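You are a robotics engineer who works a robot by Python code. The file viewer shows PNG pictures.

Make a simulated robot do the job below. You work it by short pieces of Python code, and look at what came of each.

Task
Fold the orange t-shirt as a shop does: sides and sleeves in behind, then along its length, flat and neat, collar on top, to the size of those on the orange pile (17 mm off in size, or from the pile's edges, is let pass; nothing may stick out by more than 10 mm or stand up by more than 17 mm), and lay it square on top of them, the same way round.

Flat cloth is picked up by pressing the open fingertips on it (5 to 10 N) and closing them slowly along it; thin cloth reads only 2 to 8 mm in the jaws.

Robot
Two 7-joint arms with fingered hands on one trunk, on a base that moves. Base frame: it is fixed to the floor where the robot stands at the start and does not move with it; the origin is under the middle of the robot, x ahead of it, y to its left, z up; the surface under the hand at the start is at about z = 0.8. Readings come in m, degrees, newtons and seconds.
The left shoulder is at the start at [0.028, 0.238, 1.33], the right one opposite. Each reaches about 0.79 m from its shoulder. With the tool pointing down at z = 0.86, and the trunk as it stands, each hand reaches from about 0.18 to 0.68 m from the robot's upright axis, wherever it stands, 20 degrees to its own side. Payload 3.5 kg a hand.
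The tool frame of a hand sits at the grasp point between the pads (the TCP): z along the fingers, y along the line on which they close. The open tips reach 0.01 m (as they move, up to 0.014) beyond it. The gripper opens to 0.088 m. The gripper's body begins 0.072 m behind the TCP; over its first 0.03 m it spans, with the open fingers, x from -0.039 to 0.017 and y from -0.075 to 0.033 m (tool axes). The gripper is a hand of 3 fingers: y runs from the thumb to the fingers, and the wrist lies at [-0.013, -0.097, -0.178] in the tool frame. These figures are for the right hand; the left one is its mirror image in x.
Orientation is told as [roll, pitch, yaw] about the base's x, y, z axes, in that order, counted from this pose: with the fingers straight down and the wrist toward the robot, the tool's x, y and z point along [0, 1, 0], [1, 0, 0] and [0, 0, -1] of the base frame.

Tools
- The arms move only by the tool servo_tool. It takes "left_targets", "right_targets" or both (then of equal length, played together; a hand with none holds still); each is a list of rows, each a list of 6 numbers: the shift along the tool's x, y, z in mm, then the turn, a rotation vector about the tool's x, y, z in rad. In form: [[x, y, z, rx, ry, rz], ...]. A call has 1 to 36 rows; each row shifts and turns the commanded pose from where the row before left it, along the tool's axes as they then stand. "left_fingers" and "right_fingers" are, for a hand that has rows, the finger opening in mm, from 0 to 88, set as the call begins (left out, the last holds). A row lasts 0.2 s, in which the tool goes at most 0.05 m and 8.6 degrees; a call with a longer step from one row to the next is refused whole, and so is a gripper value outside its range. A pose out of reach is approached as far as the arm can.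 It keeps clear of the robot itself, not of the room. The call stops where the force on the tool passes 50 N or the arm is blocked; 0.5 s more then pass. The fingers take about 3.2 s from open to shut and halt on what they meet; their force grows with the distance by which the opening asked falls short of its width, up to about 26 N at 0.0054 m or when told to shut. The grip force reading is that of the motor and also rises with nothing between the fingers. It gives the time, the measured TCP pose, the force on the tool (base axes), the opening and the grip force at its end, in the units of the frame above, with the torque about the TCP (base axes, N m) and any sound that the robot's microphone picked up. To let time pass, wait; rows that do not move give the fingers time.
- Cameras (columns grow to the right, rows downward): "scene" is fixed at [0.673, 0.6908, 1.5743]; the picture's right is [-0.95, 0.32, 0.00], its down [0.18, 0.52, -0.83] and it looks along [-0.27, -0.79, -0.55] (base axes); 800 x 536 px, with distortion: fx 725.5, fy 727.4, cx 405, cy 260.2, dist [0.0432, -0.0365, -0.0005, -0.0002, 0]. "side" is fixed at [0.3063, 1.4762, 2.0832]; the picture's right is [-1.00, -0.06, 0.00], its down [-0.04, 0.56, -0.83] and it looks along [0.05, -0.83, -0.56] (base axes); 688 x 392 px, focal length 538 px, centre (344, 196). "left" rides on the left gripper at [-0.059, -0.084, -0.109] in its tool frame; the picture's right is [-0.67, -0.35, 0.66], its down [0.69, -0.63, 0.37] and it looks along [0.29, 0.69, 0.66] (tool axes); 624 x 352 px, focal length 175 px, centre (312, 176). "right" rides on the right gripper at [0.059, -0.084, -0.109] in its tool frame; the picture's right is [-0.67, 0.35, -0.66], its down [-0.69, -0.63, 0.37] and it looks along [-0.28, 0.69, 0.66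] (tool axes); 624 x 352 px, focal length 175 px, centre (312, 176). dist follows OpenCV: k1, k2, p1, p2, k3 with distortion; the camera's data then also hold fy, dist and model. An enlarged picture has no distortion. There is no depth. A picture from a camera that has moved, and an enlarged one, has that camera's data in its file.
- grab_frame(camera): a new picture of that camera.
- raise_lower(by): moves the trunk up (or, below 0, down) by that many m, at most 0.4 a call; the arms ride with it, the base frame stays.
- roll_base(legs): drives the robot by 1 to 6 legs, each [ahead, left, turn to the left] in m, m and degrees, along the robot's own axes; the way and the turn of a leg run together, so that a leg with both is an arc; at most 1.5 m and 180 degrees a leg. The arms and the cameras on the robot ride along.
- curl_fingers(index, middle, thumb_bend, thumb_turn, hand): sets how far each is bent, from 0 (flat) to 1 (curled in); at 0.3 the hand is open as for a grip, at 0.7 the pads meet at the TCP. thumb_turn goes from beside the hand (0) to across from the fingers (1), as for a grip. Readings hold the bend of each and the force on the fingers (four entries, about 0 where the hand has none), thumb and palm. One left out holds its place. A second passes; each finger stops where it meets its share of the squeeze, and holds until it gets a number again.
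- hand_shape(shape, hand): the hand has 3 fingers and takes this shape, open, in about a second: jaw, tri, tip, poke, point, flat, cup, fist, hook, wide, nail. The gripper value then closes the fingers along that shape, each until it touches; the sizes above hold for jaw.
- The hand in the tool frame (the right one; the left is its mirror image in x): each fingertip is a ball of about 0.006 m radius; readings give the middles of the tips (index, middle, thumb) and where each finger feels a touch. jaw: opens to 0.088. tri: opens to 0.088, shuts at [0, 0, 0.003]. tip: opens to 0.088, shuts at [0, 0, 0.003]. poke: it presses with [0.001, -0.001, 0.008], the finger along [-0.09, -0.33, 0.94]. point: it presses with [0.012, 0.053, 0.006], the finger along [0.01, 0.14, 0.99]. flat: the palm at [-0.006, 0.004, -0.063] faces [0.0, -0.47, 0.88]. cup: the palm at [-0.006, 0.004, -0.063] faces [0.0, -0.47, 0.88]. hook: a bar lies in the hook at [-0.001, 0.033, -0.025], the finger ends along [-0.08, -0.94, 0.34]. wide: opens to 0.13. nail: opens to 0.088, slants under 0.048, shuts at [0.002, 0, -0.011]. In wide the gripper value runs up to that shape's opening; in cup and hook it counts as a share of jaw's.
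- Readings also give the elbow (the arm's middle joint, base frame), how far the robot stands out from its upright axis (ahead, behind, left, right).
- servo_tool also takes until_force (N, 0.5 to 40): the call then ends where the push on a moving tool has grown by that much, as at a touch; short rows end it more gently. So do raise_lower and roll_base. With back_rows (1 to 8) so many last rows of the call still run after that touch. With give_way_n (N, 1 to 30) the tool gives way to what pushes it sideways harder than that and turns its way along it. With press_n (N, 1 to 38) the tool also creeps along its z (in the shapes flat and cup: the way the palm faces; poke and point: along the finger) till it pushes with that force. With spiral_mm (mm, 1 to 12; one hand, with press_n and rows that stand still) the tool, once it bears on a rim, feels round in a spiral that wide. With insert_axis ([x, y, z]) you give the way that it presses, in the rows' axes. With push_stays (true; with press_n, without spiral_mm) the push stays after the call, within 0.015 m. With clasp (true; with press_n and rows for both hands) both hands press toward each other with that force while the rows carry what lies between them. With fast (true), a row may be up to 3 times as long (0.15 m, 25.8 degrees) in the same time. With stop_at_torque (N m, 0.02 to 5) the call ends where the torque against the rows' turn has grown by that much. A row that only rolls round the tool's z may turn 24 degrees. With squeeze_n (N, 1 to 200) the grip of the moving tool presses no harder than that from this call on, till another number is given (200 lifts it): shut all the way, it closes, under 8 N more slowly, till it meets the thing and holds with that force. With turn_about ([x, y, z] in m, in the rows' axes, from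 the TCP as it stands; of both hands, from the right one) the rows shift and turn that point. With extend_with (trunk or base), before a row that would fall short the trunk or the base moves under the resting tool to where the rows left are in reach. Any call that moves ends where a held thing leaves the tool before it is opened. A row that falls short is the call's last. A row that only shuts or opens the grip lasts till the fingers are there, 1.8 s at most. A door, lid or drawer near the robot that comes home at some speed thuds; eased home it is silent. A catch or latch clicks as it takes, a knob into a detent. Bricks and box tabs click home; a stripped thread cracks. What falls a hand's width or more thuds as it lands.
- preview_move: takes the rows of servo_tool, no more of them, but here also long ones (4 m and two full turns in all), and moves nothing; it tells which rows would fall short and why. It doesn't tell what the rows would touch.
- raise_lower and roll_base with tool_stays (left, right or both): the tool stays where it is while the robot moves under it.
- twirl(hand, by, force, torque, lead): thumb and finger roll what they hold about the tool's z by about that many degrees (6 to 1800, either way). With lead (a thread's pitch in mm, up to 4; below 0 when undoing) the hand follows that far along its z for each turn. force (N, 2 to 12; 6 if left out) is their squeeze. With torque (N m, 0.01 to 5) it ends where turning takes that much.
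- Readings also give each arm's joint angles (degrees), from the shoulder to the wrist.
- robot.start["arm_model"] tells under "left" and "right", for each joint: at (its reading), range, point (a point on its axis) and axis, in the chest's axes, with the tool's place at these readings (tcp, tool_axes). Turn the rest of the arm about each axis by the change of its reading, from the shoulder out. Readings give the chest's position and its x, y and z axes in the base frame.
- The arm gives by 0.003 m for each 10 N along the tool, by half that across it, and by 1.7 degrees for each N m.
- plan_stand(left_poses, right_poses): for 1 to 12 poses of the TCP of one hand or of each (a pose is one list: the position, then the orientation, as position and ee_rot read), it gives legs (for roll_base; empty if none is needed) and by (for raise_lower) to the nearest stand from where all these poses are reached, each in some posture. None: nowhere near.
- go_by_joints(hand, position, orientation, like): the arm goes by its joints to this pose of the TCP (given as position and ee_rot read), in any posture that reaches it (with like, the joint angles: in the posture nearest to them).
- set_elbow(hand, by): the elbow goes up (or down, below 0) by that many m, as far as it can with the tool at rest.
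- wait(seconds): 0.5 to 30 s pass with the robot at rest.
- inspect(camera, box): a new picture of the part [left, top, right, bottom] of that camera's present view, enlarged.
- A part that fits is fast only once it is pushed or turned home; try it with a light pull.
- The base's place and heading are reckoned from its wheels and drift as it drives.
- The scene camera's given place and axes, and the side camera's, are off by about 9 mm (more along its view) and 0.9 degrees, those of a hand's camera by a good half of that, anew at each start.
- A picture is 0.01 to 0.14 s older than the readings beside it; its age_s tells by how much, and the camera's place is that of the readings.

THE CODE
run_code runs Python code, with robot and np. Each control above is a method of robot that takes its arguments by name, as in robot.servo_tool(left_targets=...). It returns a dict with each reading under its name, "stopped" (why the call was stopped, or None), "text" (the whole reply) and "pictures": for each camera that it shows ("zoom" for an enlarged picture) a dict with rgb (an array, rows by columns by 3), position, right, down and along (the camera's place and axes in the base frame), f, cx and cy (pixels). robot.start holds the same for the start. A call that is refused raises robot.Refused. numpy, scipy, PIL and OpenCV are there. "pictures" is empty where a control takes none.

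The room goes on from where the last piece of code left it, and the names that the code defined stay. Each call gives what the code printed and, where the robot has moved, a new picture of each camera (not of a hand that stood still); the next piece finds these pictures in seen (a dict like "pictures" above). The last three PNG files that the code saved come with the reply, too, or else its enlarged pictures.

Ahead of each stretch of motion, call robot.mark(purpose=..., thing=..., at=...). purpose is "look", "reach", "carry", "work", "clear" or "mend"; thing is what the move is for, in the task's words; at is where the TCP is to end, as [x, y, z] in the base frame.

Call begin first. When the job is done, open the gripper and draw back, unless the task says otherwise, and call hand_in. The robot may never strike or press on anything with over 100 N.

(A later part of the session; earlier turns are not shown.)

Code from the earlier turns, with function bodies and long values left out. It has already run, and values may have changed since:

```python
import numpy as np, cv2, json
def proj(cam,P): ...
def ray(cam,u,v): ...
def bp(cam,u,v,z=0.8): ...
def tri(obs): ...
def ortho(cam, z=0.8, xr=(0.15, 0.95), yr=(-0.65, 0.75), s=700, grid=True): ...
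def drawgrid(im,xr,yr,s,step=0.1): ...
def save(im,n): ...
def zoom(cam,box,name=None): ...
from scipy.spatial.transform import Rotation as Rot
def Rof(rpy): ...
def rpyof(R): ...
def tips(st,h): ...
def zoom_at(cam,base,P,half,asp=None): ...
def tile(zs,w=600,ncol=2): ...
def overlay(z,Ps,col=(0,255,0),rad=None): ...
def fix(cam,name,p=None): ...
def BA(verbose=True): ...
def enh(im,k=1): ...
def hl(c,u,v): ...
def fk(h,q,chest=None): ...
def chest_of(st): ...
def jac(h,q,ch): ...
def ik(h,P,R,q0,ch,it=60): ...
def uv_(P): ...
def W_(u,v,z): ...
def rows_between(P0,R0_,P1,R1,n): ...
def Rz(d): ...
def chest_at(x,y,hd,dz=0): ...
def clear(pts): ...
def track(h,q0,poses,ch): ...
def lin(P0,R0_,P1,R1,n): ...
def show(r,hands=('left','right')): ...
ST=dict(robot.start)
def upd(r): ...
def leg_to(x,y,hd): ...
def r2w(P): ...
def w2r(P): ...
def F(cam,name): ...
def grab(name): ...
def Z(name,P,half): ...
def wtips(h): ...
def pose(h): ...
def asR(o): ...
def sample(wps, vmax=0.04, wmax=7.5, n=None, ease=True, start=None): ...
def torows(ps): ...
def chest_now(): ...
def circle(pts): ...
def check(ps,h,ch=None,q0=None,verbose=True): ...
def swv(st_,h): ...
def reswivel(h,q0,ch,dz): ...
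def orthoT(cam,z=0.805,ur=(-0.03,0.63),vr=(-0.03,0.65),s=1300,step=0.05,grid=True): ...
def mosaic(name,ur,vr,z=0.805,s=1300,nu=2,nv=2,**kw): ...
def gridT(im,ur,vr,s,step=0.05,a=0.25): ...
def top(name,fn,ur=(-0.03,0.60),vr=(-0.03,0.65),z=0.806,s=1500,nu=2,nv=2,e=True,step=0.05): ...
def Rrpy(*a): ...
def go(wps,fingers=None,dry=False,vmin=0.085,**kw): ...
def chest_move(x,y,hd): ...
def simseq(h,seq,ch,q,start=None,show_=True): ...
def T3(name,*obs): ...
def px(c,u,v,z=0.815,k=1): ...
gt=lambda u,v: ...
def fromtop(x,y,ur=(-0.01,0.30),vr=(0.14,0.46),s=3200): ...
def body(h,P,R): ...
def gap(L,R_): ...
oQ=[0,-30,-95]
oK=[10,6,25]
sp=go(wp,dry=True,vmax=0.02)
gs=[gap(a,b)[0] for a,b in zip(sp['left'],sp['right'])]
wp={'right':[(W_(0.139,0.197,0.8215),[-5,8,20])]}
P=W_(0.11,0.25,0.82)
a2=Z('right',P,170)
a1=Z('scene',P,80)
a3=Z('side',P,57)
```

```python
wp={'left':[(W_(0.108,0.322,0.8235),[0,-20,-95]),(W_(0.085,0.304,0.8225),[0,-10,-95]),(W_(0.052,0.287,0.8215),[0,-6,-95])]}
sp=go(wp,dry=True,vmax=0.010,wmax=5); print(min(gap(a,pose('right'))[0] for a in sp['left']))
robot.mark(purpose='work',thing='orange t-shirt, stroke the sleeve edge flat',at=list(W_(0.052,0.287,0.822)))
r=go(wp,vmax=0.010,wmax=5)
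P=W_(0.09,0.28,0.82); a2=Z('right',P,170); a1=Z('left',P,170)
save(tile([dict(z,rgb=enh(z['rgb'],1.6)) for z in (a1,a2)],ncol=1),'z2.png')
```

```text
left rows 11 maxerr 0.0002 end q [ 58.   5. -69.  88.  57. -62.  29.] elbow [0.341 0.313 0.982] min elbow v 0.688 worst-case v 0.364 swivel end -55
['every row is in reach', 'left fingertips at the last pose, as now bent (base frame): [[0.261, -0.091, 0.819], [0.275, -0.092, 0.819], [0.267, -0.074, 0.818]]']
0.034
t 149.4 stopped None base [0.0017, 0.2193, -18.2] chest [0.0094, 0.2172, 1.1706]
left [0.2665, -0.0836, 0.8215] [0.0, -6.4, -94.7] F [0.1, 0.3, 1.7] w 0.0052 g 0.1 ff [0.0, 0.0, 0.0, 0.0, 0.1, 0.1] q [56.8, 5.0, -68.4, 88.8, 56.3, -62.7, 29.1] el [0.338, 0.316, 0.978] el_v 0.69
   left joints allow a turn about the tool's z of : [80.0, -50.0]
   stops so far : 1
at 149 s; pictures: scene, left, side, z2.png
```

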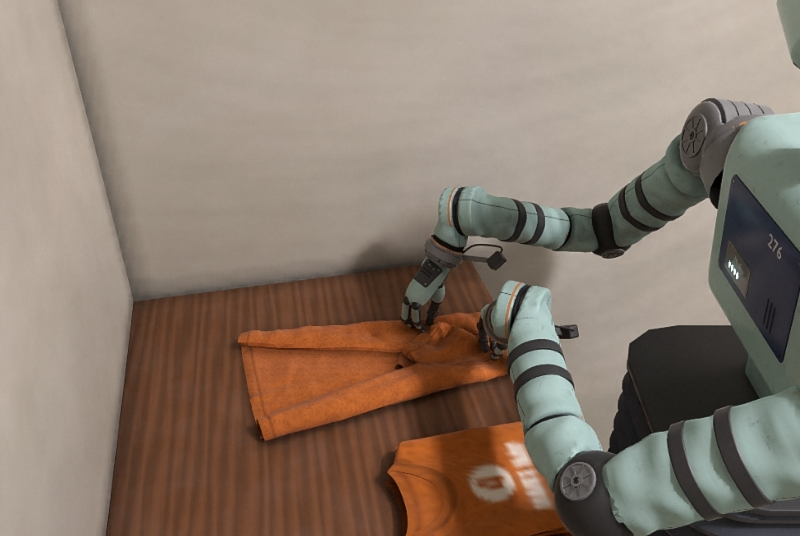

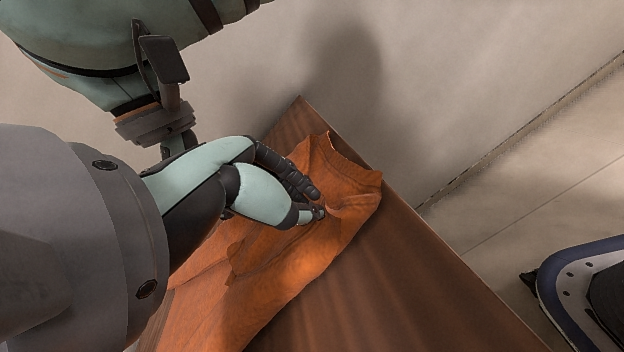

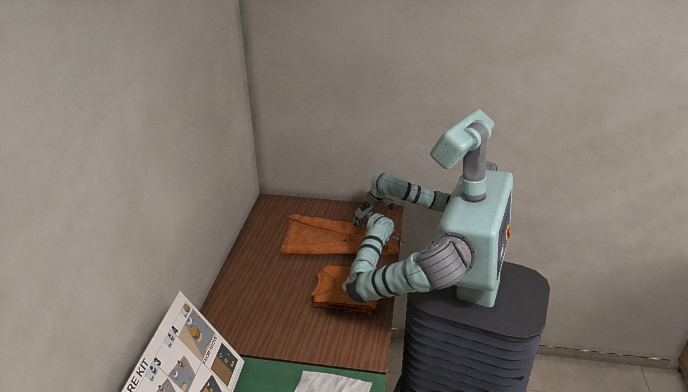

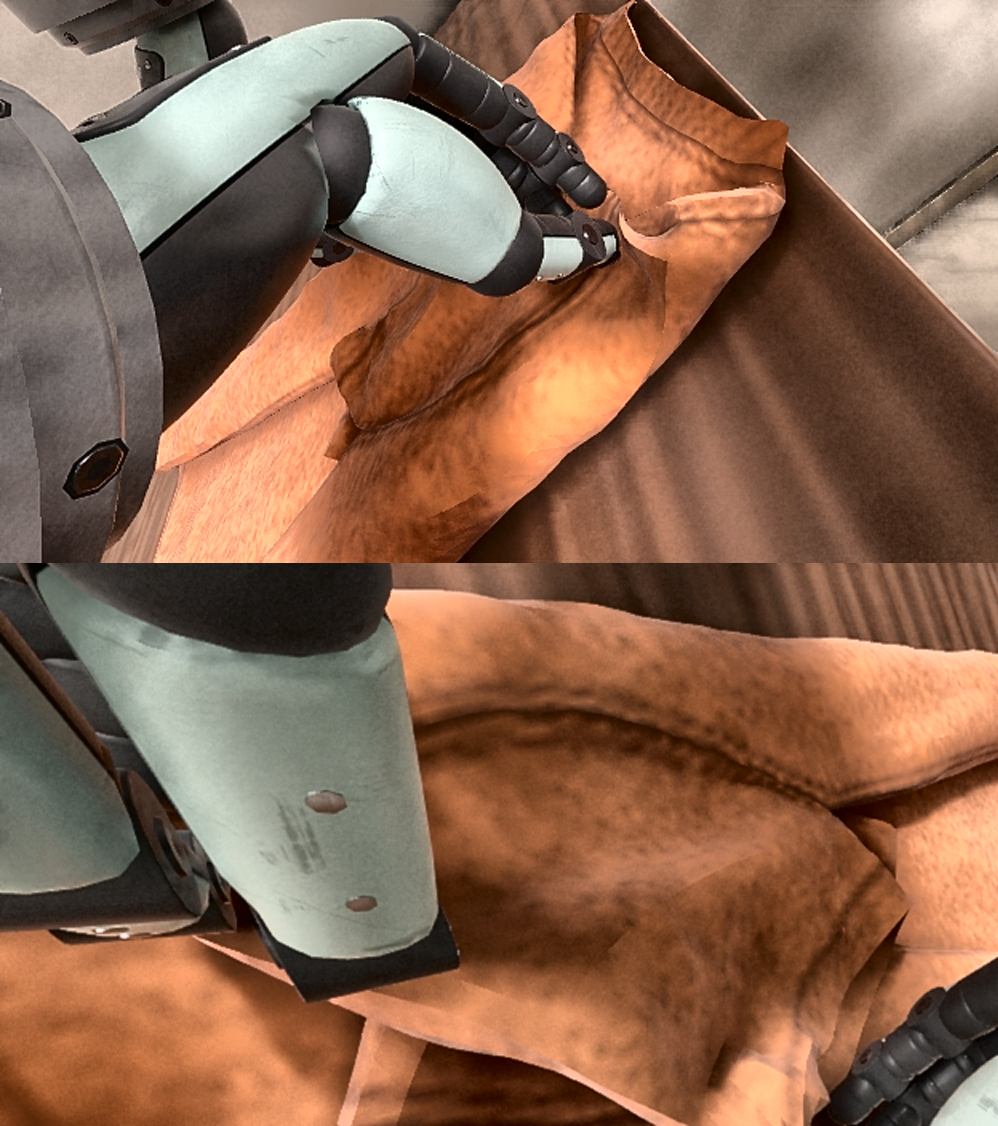

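```python
wp={'left':[(W_(0.055,0.295,0.86),[0,-6,-95]),(W_(0.22,0.50,0.96),[0,-10,-55])],
    'right':[(W_(0.142,0.195,0.862),[0,5,18]),(W_(0.27,0.19,0.94),[0,0,-15])]}
sp=go(wp,dry=True,vmax=0.035); print(min(gap(a,b)[0] for a,b in zip(sp['left'],sp['right'])))
robot.mark(purpose='reach',thing='orange t-shirt, hem corners',at=list(W_(0.27,0.19,0.94)))
r=go(wp,vmax=0.035,fingers={'left':36,'right':36})
top('scene','o1.png',ur=(-0.03,0.47),vr=(0.08,0.46),s=2200,z=0.812);
top('side','o2.png',ur=(-0.03,0.47),vr=(0.08,0.46),s=2200,z=0.812);
```

```text
left rows 12 maxerr 0.0002 end q [ 51.  41. -43. 124.  64. -89.  65.] elbow [0.389 0.497 1.023] min elbow v 0.689 worst-case v 0.366 swivel end -60
right rows 12 maxerr 0.0000 end q [  42.   31.   -9.   97.   62. -108.   55.] elbow [ 0.129 -0.206  0.977] min elbow v 0.124 worst-case v 0.029 swivel end 34
['every row is in reach', 'left fingertips at the last pose, as now bent (base frame): [[0.454, 0.105, 0.959], [0.465, 0.113, 0.959], [0.448, 0.122, 0.957]]', 'right fingertips at the last pose, as now bent (base frame): [[0.484, -0.196, 0.938], [0.48, -0.21, 0.938], [0.466, -0.196, 0.938]]']
0.033
t 152.9 stopped None base [0.0017, 0.2193, -18.2] chest [0.0105, 0.2182, 1.1708]
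left [0.4527, 0.1139, 0.9599] [-0.1, -9.6, -55.0] F [-1.0, 0.1, 2.5] w 0.0364 g 0.0 ff [0.0, 0.0, 0.0, 0.0, 0.0, 0.0] q [52.0, 41.2, -44.0, 123.8, 64.3, -89.4, 65.8] el [0.391, 0.497, 1.026] el_v 0.875
right [0.4757, -0.1979, 0.9407] [-0.1, -0.2, -15.2] F [0.4, -0.7, -0.8] w 0.0343 g 0.0 ff [0.0, 0.1, 0.0, 0.1, 0.0, 0.0] q [41.8, 32.0, -9.2, 98.6, 62.7, -108.8, 55.6] el [0.127, -0.207, 0.978] el_v 0.151
   left joints allow a turn about the tool's z of : [290.0, -50.0]
   right joints allow a turn about the tool's z of : [120.0, -120.0]
   stops so far : 1
at 153 s; pictures: scene, right, left, side, o1.png, o2.png
```

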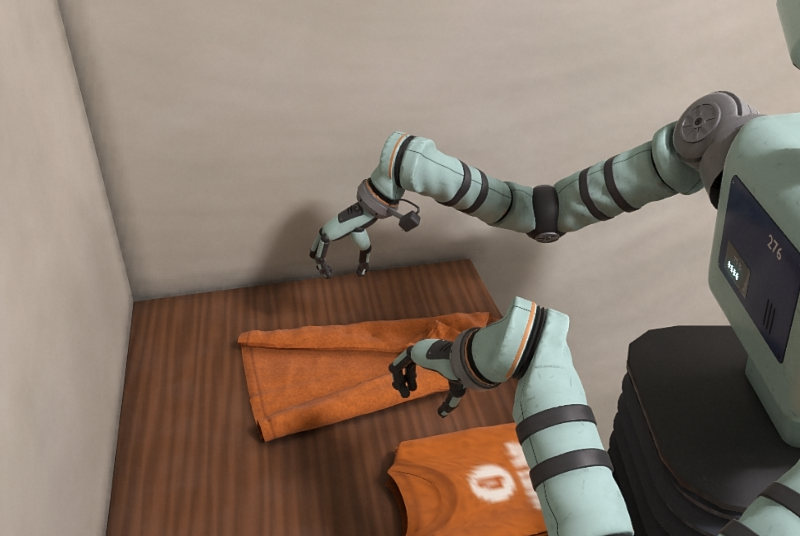

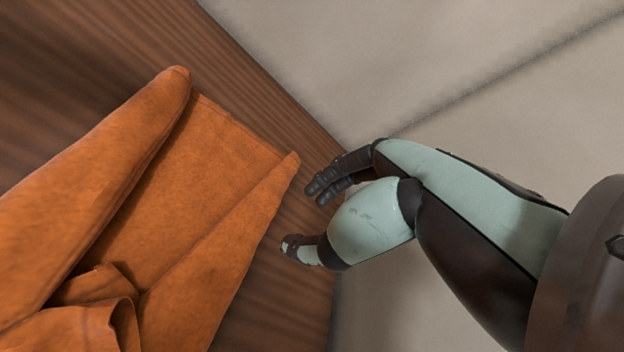

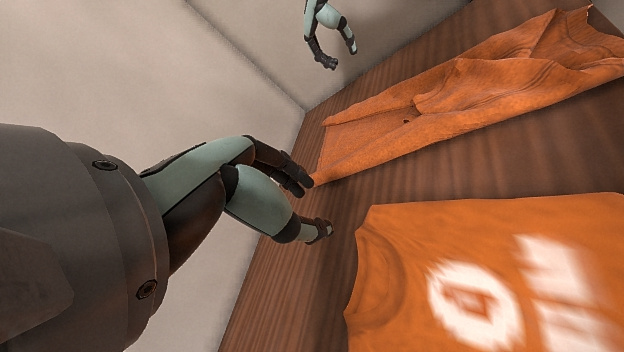

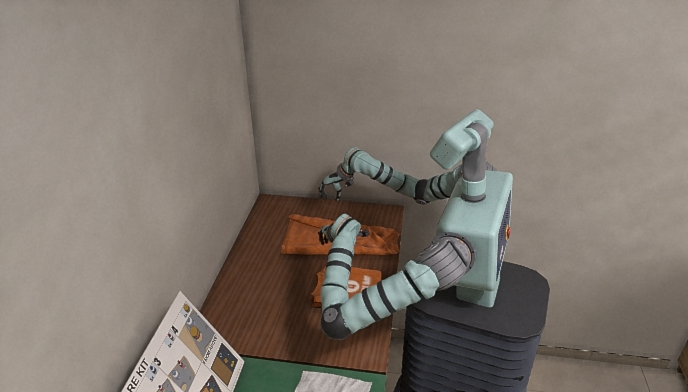

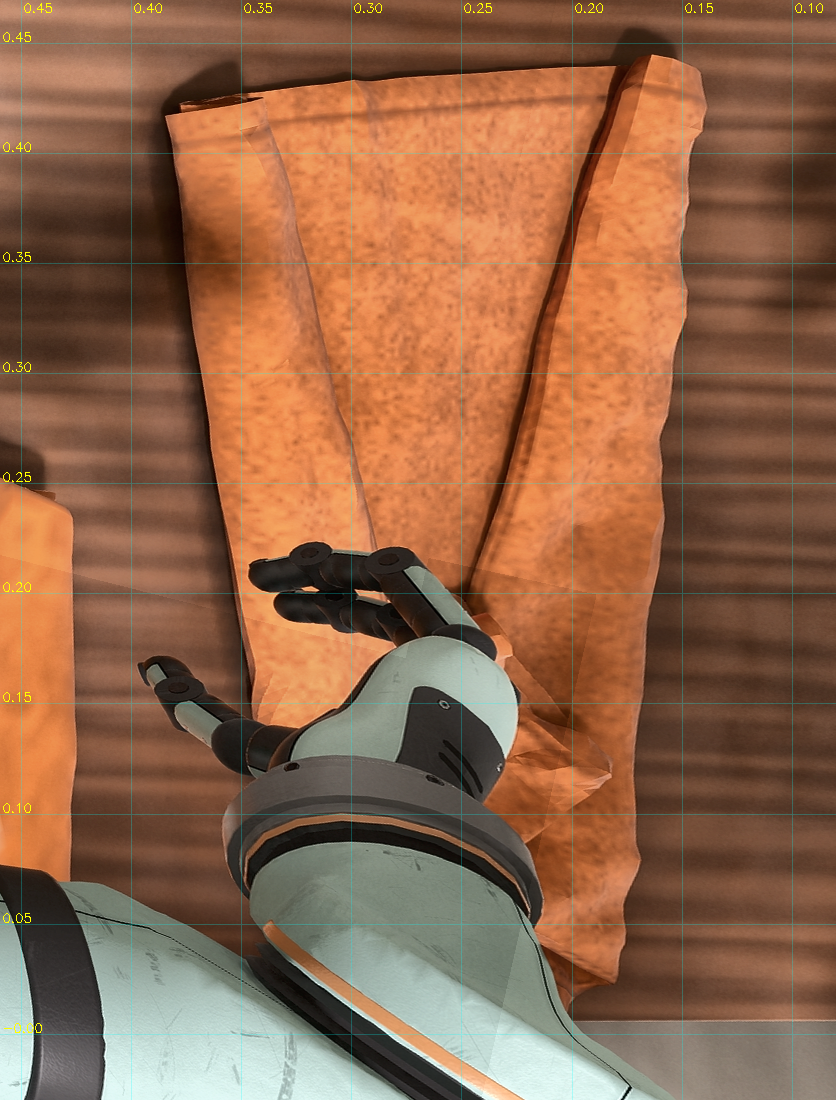

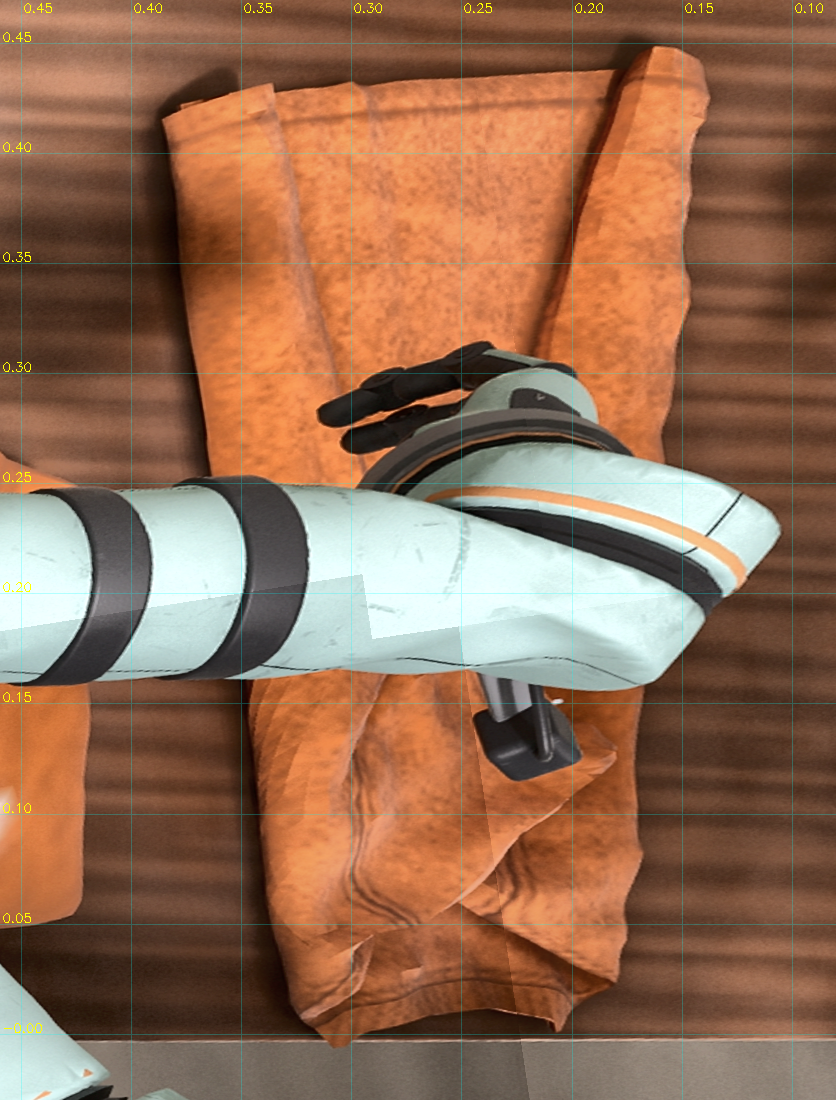

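```python
import inspect as _i
cs=grab('scene'); cd=grab('side')
top('scene','o1.png',ur=(-0.05,0.55),vr=(0.05,0.7),z=0.81)
top('side','o2.png',ur=(-0.05,0.55),vr=(0.05,0.7),z=0.81)
save(cs['rgb'],'o3.png')
show(ST,['left','right'])
```

```text
t 152.9 stopped None base [0.0017, 0.2193, -18.2] chest [0.0105, 0.2182, 1.1708]
left [0.4527, 0.1139, 0.9599] [-0.1, -9.6, -55.0] F [-1.0, 0.1, 2.5] w 0.0364 g 0.0 ff [0.0, 0.0, 0.0, 0.0, 0.0, 0.0] q [52.0, 41.2, -44.0, 123.8, 64.3, -89.4, 65.8] el [0.391, 0.497, 1.026] el_v 0.875
right [0.4757, -0.1979, 0.9407] [-0.1, -0.2, -15.2] F [0.4, -0.7, -0.8] w 0.0343 g 0.0 ff [0.0, 0.1, 0.0, 0.1, 0.0, 0.0] q [41.8, 32.0, -9.2, 98.6, 62.7, -108.8, 55.6] el [0.127, -0.207, 0.978] el_v 0.151
   the right forearm leant on something, up to 53 N : 
   stops so far : 1
   the right forearm leant on something, up to 13 N : 
   left joints allow a turn about the tool's z of : [290.0, -50.0]
   right joints allow a turn about the tool's z of : [120.0, -120.0]
   stopped in row 7 (right hand) : the force on the tool changed by as much as was asked; the commanded pose now lies on the row's line, as far along as the tool got
   left_mean force : [-0.32, -0.25, 1.56]
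   right_mean force : [-0.41, -0.29, 1.44]
at 153 s; pictures: o1.png, o2.png, o3.png
```

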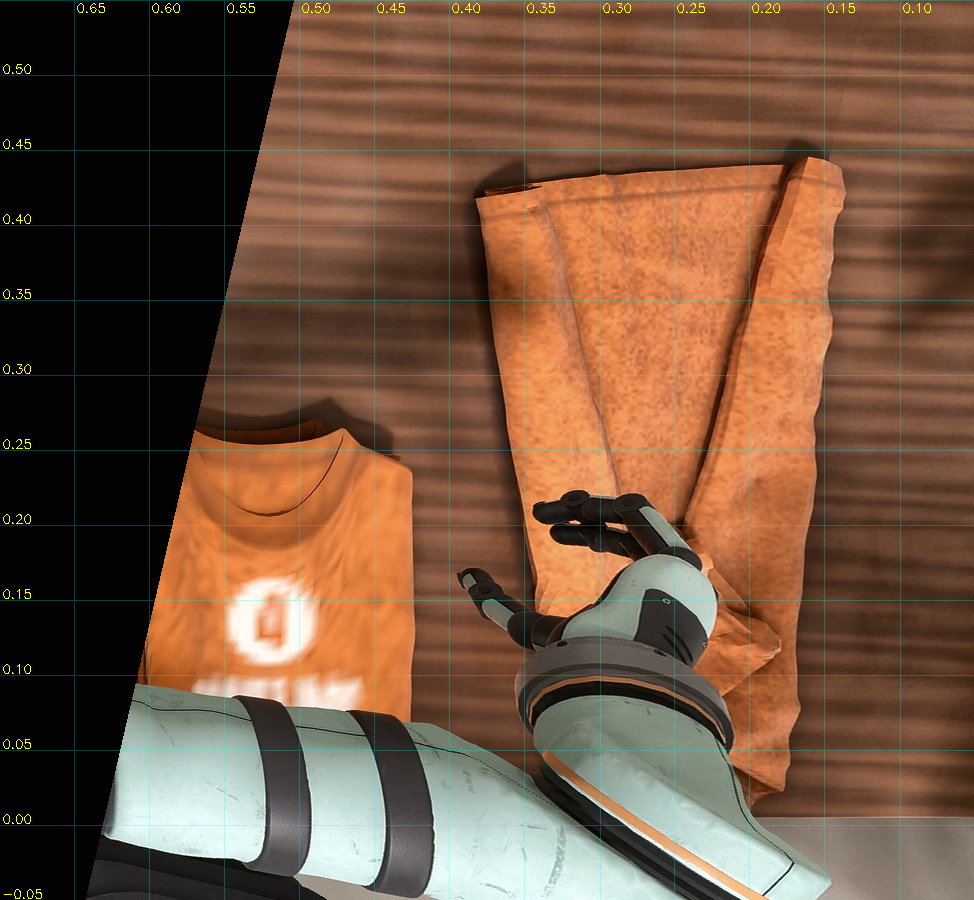

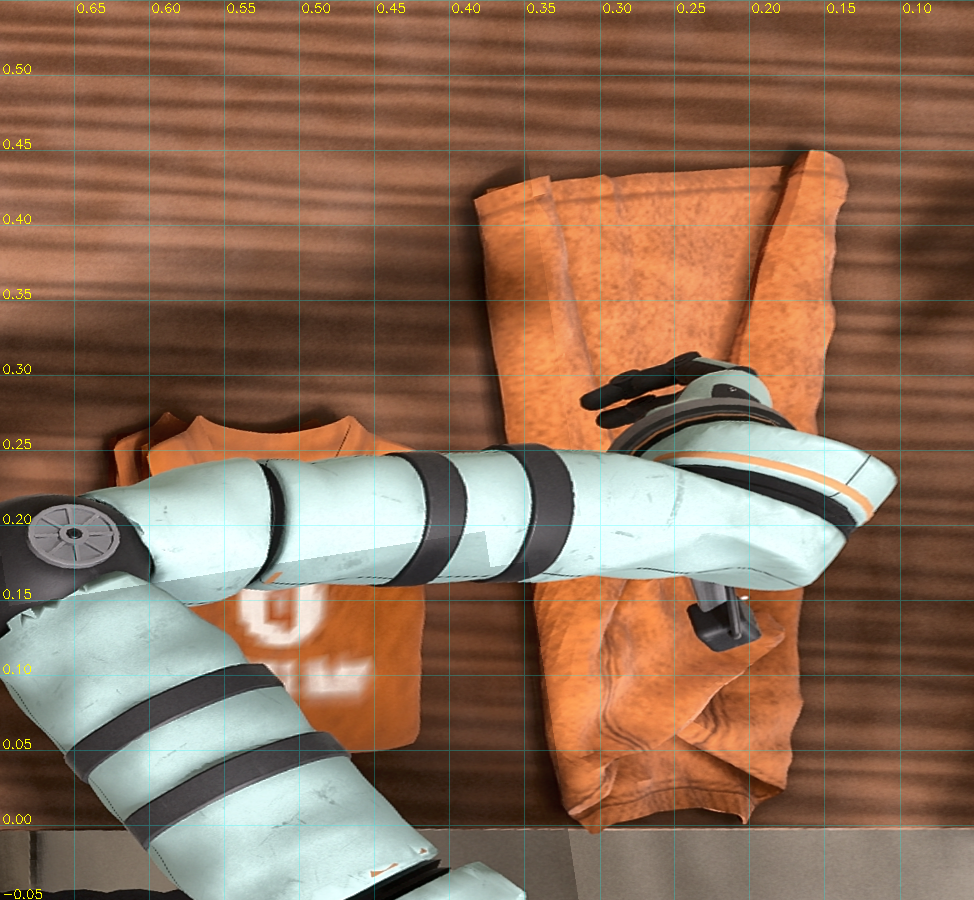

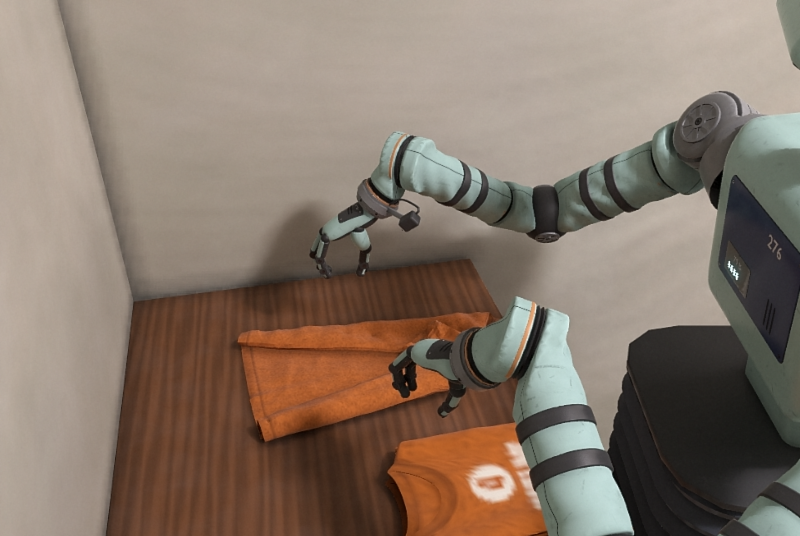

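```python
a=Z('scene',W_(0.40,0.17,0.81),45); b=Z('scene',W_(0.40,0.35,0.81),45)
c=Z('side',W_(0.40,0.17,0.81),25); d=Z('side',W_(0.40,0.35,0.81),25)
print(a['rgb'].shape,c['rgb'].shape)
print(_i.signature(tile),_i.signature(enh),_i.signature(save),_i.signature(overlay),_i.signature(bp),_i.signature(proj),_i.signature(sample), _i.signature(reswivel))
save(np.hstack([enh(a['rgb']),enh(b['rgb'])]),'o1.png')
save(np.hstack([enh(c['rgb']),enh(d['rgb'])]),'o2.png')
cl=grab('left'); cr=grab('right')
import cv2
save(np.vstack([cv2.resize(cl['rgb'],None,fx=1.7,fy=1.7,interpolation=cv2.INTER_CUBIC),cv2.resize(cr['rgb'],None,fx=1.7,fy=1.7,interpolation=cv2.INTER_CUBIC)]),'o3.png')
```

```text
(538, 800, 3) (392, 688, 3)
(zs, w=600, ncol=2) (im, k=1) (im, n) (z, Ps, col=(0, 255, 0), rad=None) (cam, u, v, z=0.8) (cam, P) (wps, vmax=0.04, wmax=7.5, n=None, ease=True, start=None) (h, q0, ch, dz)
at 153 s; pictures: o1.png, o2.png, o3.png
```

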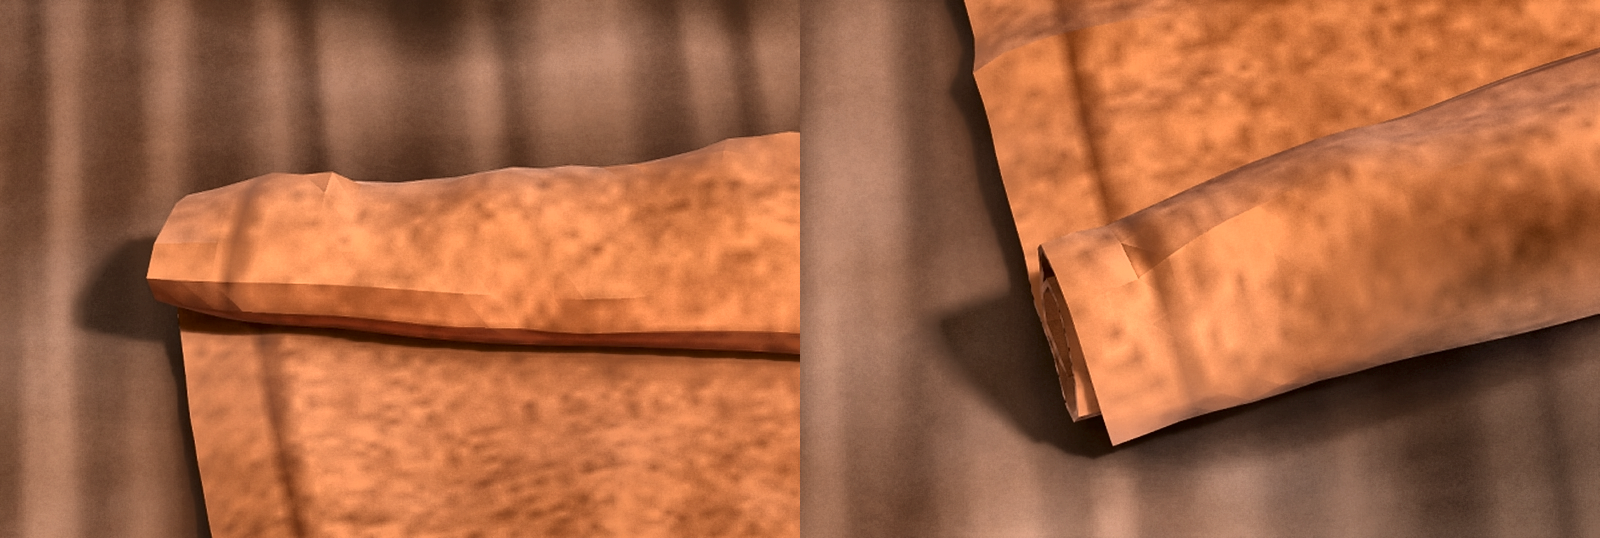

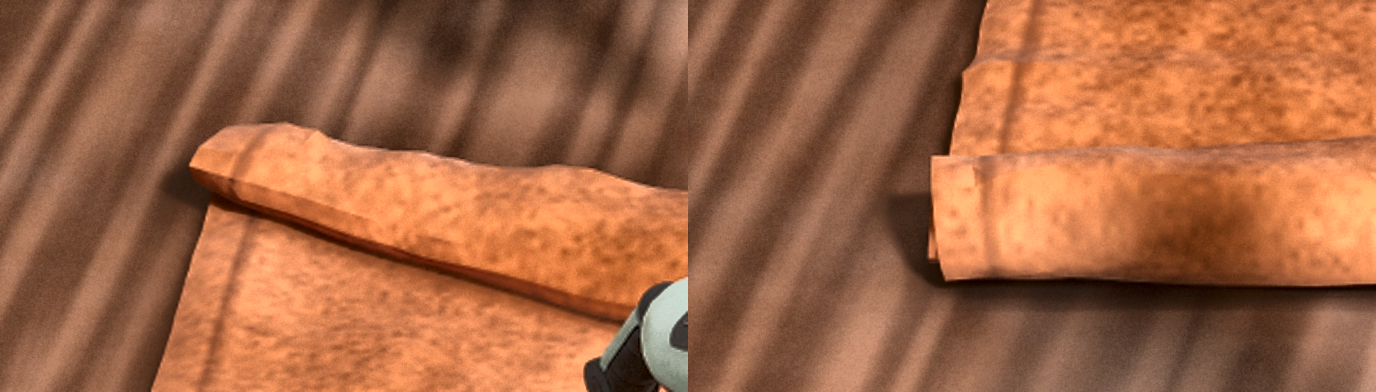

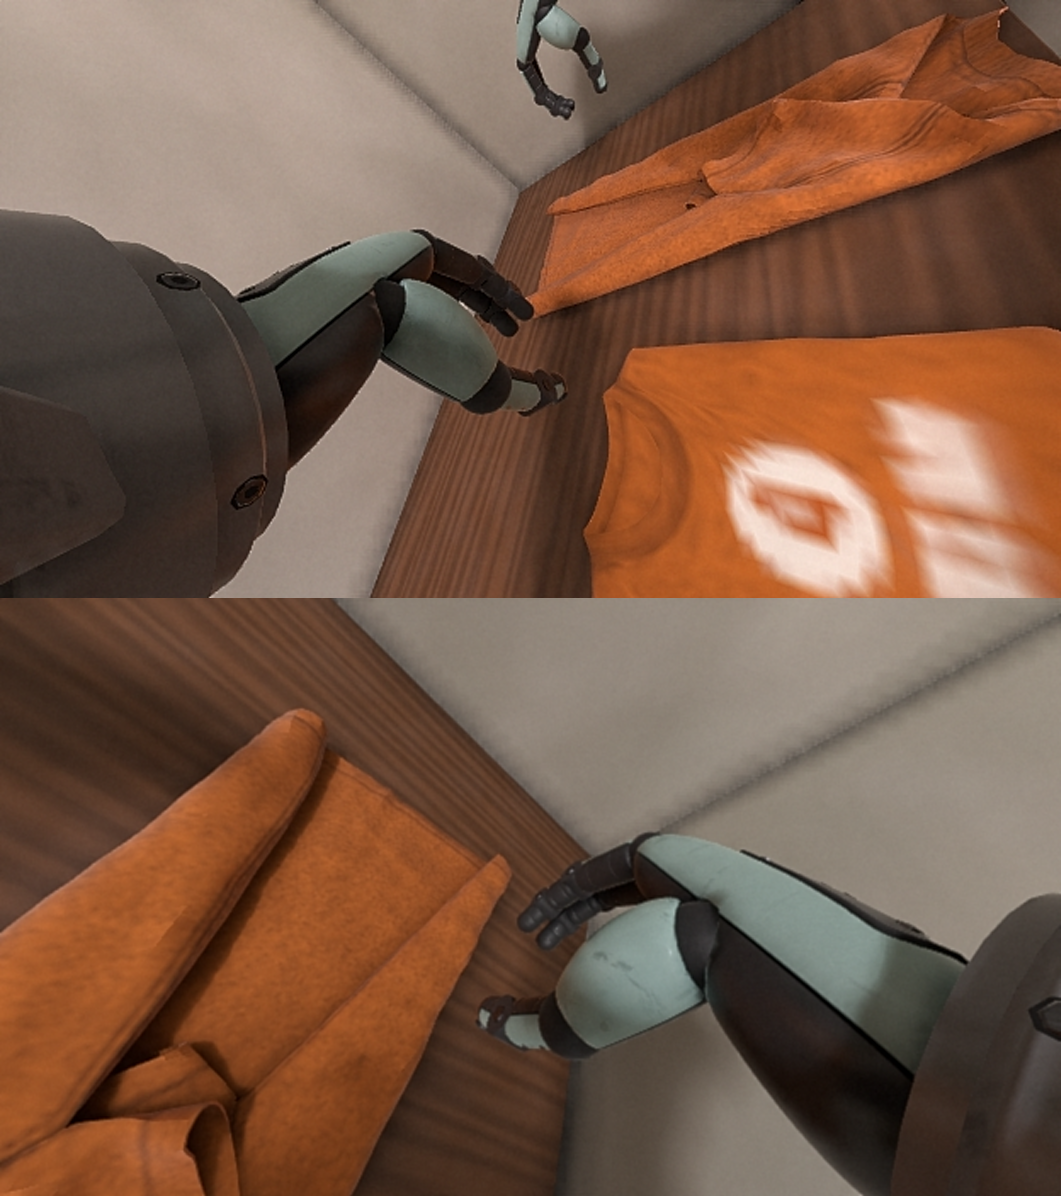

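```python
import types
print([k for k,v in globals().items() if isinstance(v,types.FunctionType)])
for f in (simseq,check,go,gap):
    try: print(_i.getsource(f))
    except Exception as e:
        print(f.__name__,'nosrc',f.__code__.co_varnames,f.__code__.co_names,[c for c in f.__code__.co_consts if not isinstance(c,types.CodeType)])
print(chest_now())
print([k for k in ST.keys()])
```

```text
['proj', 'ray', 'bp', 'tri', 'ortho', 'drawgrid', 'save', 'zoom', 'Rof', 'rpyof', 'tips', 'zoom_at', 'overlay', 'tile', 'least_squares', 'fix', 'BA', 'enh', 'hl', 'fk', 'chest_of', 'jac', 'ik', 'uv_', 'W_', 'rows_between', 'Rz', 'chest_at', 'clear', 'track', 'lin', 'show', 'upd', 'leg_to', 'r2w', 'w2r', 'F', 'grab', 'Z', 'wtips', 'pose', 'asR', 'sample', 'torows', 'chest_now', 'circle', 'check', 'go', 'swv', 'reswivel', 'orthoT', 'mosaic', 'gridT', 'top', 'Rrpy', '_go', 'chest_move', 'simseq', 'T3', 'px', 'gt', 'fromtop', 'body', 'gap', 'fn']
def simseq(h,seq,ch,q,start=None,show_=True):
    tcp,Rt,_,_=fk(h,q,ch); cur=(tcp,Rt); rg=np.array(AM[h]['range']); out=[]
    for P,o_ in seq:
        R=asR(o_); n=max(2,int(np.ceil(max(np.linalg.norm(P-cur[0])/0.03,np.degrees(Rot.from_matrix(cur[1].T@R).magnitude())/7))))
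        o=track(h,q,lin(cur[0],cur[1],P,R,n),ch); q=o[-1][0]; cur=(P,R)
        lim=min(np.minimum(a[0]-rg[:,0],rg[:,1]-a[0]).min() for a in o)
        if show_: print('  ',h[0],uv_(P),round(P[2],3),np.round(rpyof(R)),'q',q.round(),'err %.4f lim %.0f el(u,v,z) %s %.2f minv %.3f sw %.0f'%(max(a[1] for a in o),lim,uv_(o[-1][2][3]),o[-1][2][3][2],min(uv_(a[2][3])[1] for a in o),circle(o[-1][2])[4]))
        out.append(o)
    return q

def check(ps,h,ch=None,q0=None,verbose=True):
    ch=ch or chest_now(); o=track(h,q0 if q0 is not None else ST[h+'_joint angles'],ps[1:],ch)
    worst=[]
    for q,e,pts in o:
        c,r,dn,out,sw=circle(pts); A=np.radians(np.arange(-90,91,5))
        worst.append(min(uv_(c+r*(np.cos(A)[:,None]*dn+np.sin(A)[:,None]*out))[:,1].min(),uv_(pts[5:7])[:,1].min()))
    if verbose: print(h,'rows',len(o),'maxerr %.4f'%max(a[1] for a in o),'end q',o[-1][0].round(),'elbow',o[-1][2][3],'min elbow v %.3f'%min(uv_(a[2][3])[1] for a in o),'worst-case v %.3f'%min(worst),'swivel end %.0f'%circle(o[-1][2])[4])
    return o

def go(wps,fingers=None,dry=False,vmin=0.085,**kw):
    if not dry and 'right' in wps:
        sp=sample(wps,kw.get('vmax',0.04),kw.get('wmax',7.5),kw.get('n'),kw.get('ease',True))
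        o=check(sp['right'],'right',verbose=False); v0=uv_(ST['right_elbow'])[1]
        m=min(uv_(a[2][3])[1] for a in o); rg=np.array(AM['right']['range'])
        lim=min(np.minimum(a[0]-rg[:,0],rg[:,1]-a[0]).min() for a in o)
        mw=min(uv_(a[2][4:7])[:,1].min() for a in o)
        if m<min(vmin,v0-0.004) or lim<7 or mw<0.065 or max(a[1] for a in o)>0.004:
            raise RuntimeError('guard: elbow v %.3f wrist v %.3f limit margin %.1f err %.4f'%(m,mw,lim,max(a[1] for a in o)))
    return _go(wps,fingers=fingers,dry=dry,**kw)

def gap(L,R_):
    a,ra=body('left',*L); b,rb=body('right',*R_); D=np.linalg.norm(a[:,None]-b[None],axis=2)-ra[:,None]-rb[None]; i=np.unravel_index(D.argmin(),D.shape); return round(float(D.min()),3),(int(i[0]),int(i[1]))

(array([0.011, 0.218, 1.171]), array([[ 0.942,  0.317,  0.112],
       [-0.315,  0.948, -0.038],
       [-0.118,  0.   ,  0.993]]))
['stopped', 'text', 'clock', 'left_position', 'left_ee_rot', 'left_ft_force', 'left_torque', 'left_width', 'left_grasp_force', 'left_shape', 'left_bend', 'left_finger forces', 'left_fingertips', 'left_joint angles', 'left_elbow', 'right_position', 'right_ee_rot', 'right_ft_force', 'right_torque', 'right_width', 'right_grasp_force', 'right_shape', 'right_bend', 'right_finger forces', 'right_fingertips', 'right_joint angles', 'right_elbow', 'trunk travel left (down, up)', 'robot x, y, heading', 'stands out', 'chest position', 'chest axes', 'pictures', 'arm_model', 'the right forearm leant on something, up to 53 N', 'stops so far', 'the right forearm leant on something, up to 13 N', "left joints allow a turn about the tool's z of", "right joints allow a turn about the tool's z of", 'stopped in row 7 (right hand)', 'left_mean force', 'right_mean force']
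at 153 s; pictures: none, as the robot has not moved
```

```python
def sw_dist(h,P,rpy,ch):
    pts=fk(h,ST[h+'_joint angles'],ch)[2]; sx=1 if h=='right' else -1
    tcp,Rt,_,_=fk(h,ST[h+'_joint angles'],ch); wl=Rt.T@(pts[5]-tcp)
    w=P+asR(rpy)@wl
    return np.linalg.norm(w-pts[1])
poses={'Rflap':('right',W_(0.405,0.158,0.82),[0,0,-60]),'Rflap+':('right',W_(0.405,0.158,0.82),[0,0,40]),'Rflap2':('right',W_(0.405,0.22,0.82),[0,0,-60]),
'Lflap':('left',W_(0.395,0.362,0.82),[0,0,-65]),'Lflap2':('left',W_(0.395,0.295,0.82),[0,0,-65]),
'Rhem':('right',W_(0.43,0.195,0.81),[0,0,5]),'Lhem':('left',W_(0.42,0.325,0.81),[0,0,-30])}
print(list(poses))
for v in (0.36,0.39,0.42,0.45,0.48):
  for hd in (-5,-10,-15,-20,-25):
    b=W_(-0.225,v,0); ch=chest_move(b[0],b[1],hd)
    print(v,hd,b[:2].round(3),[round(sw_dist(*p,ch),3) for p in poses.values()],'sh',uv_(fk('right',ST['right_joint angles'],ch)[2][1]),uv_(fk('left',ST['left_joint angles'],ch)[2][1]))
for h in ('left','right'):
    pts=fk(h,ST[h+'_joint angles'],chest_now())[2]; print(pts[1],np.linalg.norm(pts[3]-pts[1]),np.linalg.norm(pts[5]-pts[3]))
```

```text
['Rflap', 'Rflap+', 'Rflap2', 'Lflap', 'Lflap2', 'Rhem', 'Lhem']
0.36 -5 [-0.003  0.014] [np.float64(0.545), np.float64(0.542), np.float64(0.561), np.float64(0.567), np.float64(0.588), np.float64(0.537), np.float64(0.577)] sh [-0.167  0.123] [-0.161  0.6  ]
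0.36 -10 [-0.003  0.014] [np.float64(0.565), np.float64(0.562), np.float64(0.581), np.float64(0.547), np.float64(0.568), np.float64(0.557), np.float64(0.556)] sh [-0.188  0.119] [-0.141  0.594]
0.36 -15 [-0.003  0.014] [np.float64(0.586), np.float64(0.582), np.float64(0.601), np.float64(0.526), np.float64(0.547), np.float64(0.578), np.float64(0.536)] sh [-0.209  0.117] [-0.121  0.585]
0.36 -20 [-0.003  0.014] [np.float64(0.606), np.float64(0.602), np.float64(0.62), np.float64(0.506), np.float64(0.527), np.float64(0.598), np.float64(0.516)] sh [-0.23   0.116] [-0.101  0.575]
0.36 -25 [-0.003  0.014] [np.float64(0.625), np.float64(0.622), np.float64(0.64), np.float64(0.487), np.float64(0.507), np.float64(0.618), np.float64(0.496)] sh [-0.251  0.118] [-0.083  0.564]
0.39 -5 [-0.001  0.044] [np.float64(0.54), np.float64(0.545), np.float64(0.552), np.float64(0.576), np.float64(0.6), np.float64(0.536), np.float64(0.589)] sh [-0.167  0.153] [-0.161  0.63 ]
0.39 -10 [-0.001  0.044] [np.float64(0.56), np.float64(0.565), np.float64(0.573), np.float64(0.555), np.float64(0.579), np.float64(0.556), np.float64(0.569)] sh [-0.188  0.149] [-0.141  0.624]
0.39 -15 [-0.001  0.044] [np.float64(0.581), np.float64(0.584), np.float64(0.593), np.float64(0.535), np.float64(0.559), np.float64(0.576), np.float64(0.548)] sh [-0.209  0.147] [-0.121  0.615]
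0.39 -20 [-0.001  0.044] [np.float64(0.601), np.float64(0.604), np.float64(0.613), np.float64(0.515), np.float64(0.538), np.float64(0.596), np.float64(0.528)] sh [-0.23   0.146] [-0.101  0.605]
0.39 -25 [-0.001  0.044] [np.float64(0.621), np.float64(0.625), np.float64(0.632), np.float64(0.495), np.float64(0.518), np.float64(0.616), np.float64(0.508)] sh [-0.251  0.148] [-0.083  0.594]
0.42 -5 [0.002 0.074] [np.float64(0.537), np.float64(0.55), np.float64(0.546), np.float64(0.586), np.float64(0.613), np.float64(0.536), np.float64(0.603)] sh [-0.167  0.183] [-0.161  0.66 ]
0.42 -10 [0.002 0.074] [np.float64(0.557), np.float64(0.569), np.float64(0.566), np.float64(0.565), np.float64(0.592), np.float64(0.556), np.float64(0.582)] sh [-0.188  0.179] [-0.141  0.654]
0.42 -15 [0.002 0.074] [np.float64(0.577), np.float64(0.588), np.float64(0.586), np.float64(0.545), np.float64(0.572), np.float64(0.576), np.float64(0.562)] sh [-0.209  0.177] [-0.121  0.645]
0.42 -20 [0.002 0.074] [np.float64(0.597), np.float64(0.608), np.float64(0.606), np.float64(0.524), np.float64(0.551), np.float64(0.596), np.float64(0.542)] sh [-0.23   0.176] [-0.101  0.635]
0.42 -25 [0.002 0.074] [np.float64(0.617), np.float64(0.629), np.float64(0.626), np.float64(0.504), np.float64(0.531), np.float64(0.616), np.float64(0.521)] sh [-0.251  0.178] [-0.083  0.624]
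0.45 -5 [0.005 0.104] [np.float64(0.535), np.float64(0.557), np.float64(0.54), np.float64(0.597), np.float64(0.627), np.float64(0.538), np.float64(0.617)] sh [-0.167  0.213] [-0.161  0.69 ]
0.45 -10 [0.005 0.104] [np.float64(0.555), np.float64(0.575), np.float64(0.561), np.float64(0.577), np.float64(0.607), np.float64(0.557), np.float64(0.597)] sh [-0.188  0.209] [-0.141  0.684]
0.45 -15 [0.005 0.104] [np.float64(0.575), np.float64(0.594), np.float64(0.581), np.float64(0.556), np.float64(0.586), np.float64(0.577), np.float64(0.577)] sh [-0.209  0.207] [-0.121  0.675]
0.45 -20 [0.005 0.104] [np.float64(0.595), np.float64(0.614), np.float64(0.601), np.float64(0.535), np.float64(0.565), np.float64(0.597), np.float64(0.557)] sh [-0.23   0.206] [-0.101  0.665]
0.45 -25 [0.005 0.104] [np.float64(0.616), np.float64(0.634), np.float64(0.621), np.float64(0.515), np.float64(0.545), np.float64(0.617), np.float64(0.536)] sh [-0.251  0.208] [-0.083  0.654]
0.48 -5 [0.007 0.134] [np.float64(0.535), np.float64(0.565), np.float64(0.537), np.float64(0.61), np.float64(0.642), np.float64(0.541), np.float64(0.633)] sh [-0.167  0.243] [-0.161  0.72 ]
0.48 -10 [0.007 0.134] [np.float64(0.555), np.float64(0.582), np.float64(0.557), np.float64(0.589), np.float64(0.622), np.float64(0.56), np.float64(0.613)] sh [-0.188  0.239] [-0.141  0.714]
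0.48 -15 [0.007 0.134] [np.float64(0.575), np.float64(0.601), np.float64(0.577), np.float64(0.569), np.float64(0.601), np.float64(0.58), np.float64(0.593)] sh [-0.209  0.237] [-0.121  0.705]
0.48 -20 [0.007 0.134] [np.float64(0.595), np.float64(0.621), np.float64(0.598), np.float64(0.548), np.float64(0.581), np.float64(0.6), np.float64(0.573)] sh [-0.23   0.236] [-0.101  0.695]
0.48 -25 [0.007 0.134] [np.float64(0.615), np.float64(0.641), np.float64(0.618), np.float64(0.528), np.float64(0.56), np.float64(0.62), np.float64(0.552)] sh [-0.251  0.238] [-0.083  0.684]
[0.137 0.428 1.173] 0.3025135307707959 0.2873182050417031
[-0.017 -0.024  1.171] 0.3025981921410015 0.2872927488850661
at 153 s; pictures: none, as the robot has not moved
```

```python
HD=-4.95
eu=W_(1,0,0)-W_(0,0,0); ev=W_(0,1,0)-W_(0,0,0)
def O(yaw,tilt=0,lean=0):
    # yaw relative to the table; tilt: fingers point forward (+u) by so many degrees; lean: fingers point to +v
    return Rot.from_rotvec(eu*np.radians(lean)).as_matrix()@Rot.from_rotvec(-ev*np.radians(tilt)).as_matrix()@Rof([0,0,yaw+HD])
print(O(0,20)[:,2],O(0,0,20)[:,2])
bN=W_(-0.225,0.39,0); stN=(bN[0],bN[1],-10.0); chN=chest_move(*stN)
def back(P,R,st):
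    # pose at stand st -> the same arm posture at the present stand
    x0,y0,h0=ST['robot x, y, heading']; Rr=Rz(h0-st[2])
    return Rr@(np.asarray(P)-[st[0],st[1],0])+[x0,y0,0],Rr@asR(R)
Rpre=(W_(0.385,0.175,0.885),O(-80,20)); Lpre=(W_(0.33,0.50,0.92),O(-65,15))
print('pre',gap(Lpre,Rpre))
qr=simseq('right',[back(*Rpre,stN)],chest_now(),ST['right_joint angles'])
ql=simseq('left',[back(*Lpre,stN)],chest_now(),ST['left_joint angles'])
print('at new stand')
qr2=simseq('right',[Rpre,(W_(0.41,0.166,0.82),O(-80,20)),(W_(0.41,0.195,0.855),O(-80,20)),(W_(0.41,0.232,0.825),O(-80,20)),(W_(0.40,0.22,0.88),O(-50,15)),(W_(0.41,0.195,0.87),O(15,0)),(W_(0.432,0.197,0.812),O(15,0)),(W_(0.40,0.197,0.885),O(15,0)),(W_(0.33,0.197,0.955),O(15,0))],chN,qr)
ql2=simseq('left',[Lpre,(W_(0.395,0.362,0.88),O(-80,20)),(W_(0.395,0.362,0.82),O(-80,20)),(W_(0.395,0.33,0.855),O(-80,20)),(W_(0.395,0.292,0.825),O(-80,20)),(W_(0.40,0.33,0.87),O(-25,0)),(W_(0.418,0.328,0.812),O(-25,0)),(W_(0.39,0.328,0.885),O(-25,0)),(W_(0.32,0.328,0.955),O(-25,0))],chN,ql)
for yr,yl in ((10,-20),(15,-25),(20,-20),(20,-30),(25,-25)):
    print(yr,yl,gap((W_(0.418,0.328,0.812),O(yl)),(W_(0.432,0.197,0.812),O(yr))))
print(gap((W_(0.395,0.292,0.825),O(-80,20)),(W_(0.432,0.197,0.812),O(15))),gap(Lpre,(W_(0.41,0.232,0.825),O(-80,20))))
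```

```text
[ 0.341 -0.03  -0.94 ] [ 0.03   0.341 -0.94 ]
Traceback (most recent call last):
  File "code94", line 7, in <module>
    bN=W_(-0.225,0.39,0); stN=(bN[0],bN[1],-10.0); chN=chest_move(*stN)
  File "code12", line 38, in W_
    def W_(u,v,z): return O+u*U+v*V+np.array([0,0,z])
                          ~^~~~
TypeError: unsupported operand type(s) for +: 'function' and 'float'
at 153 s; pictures: none, as the robot has not moved
```

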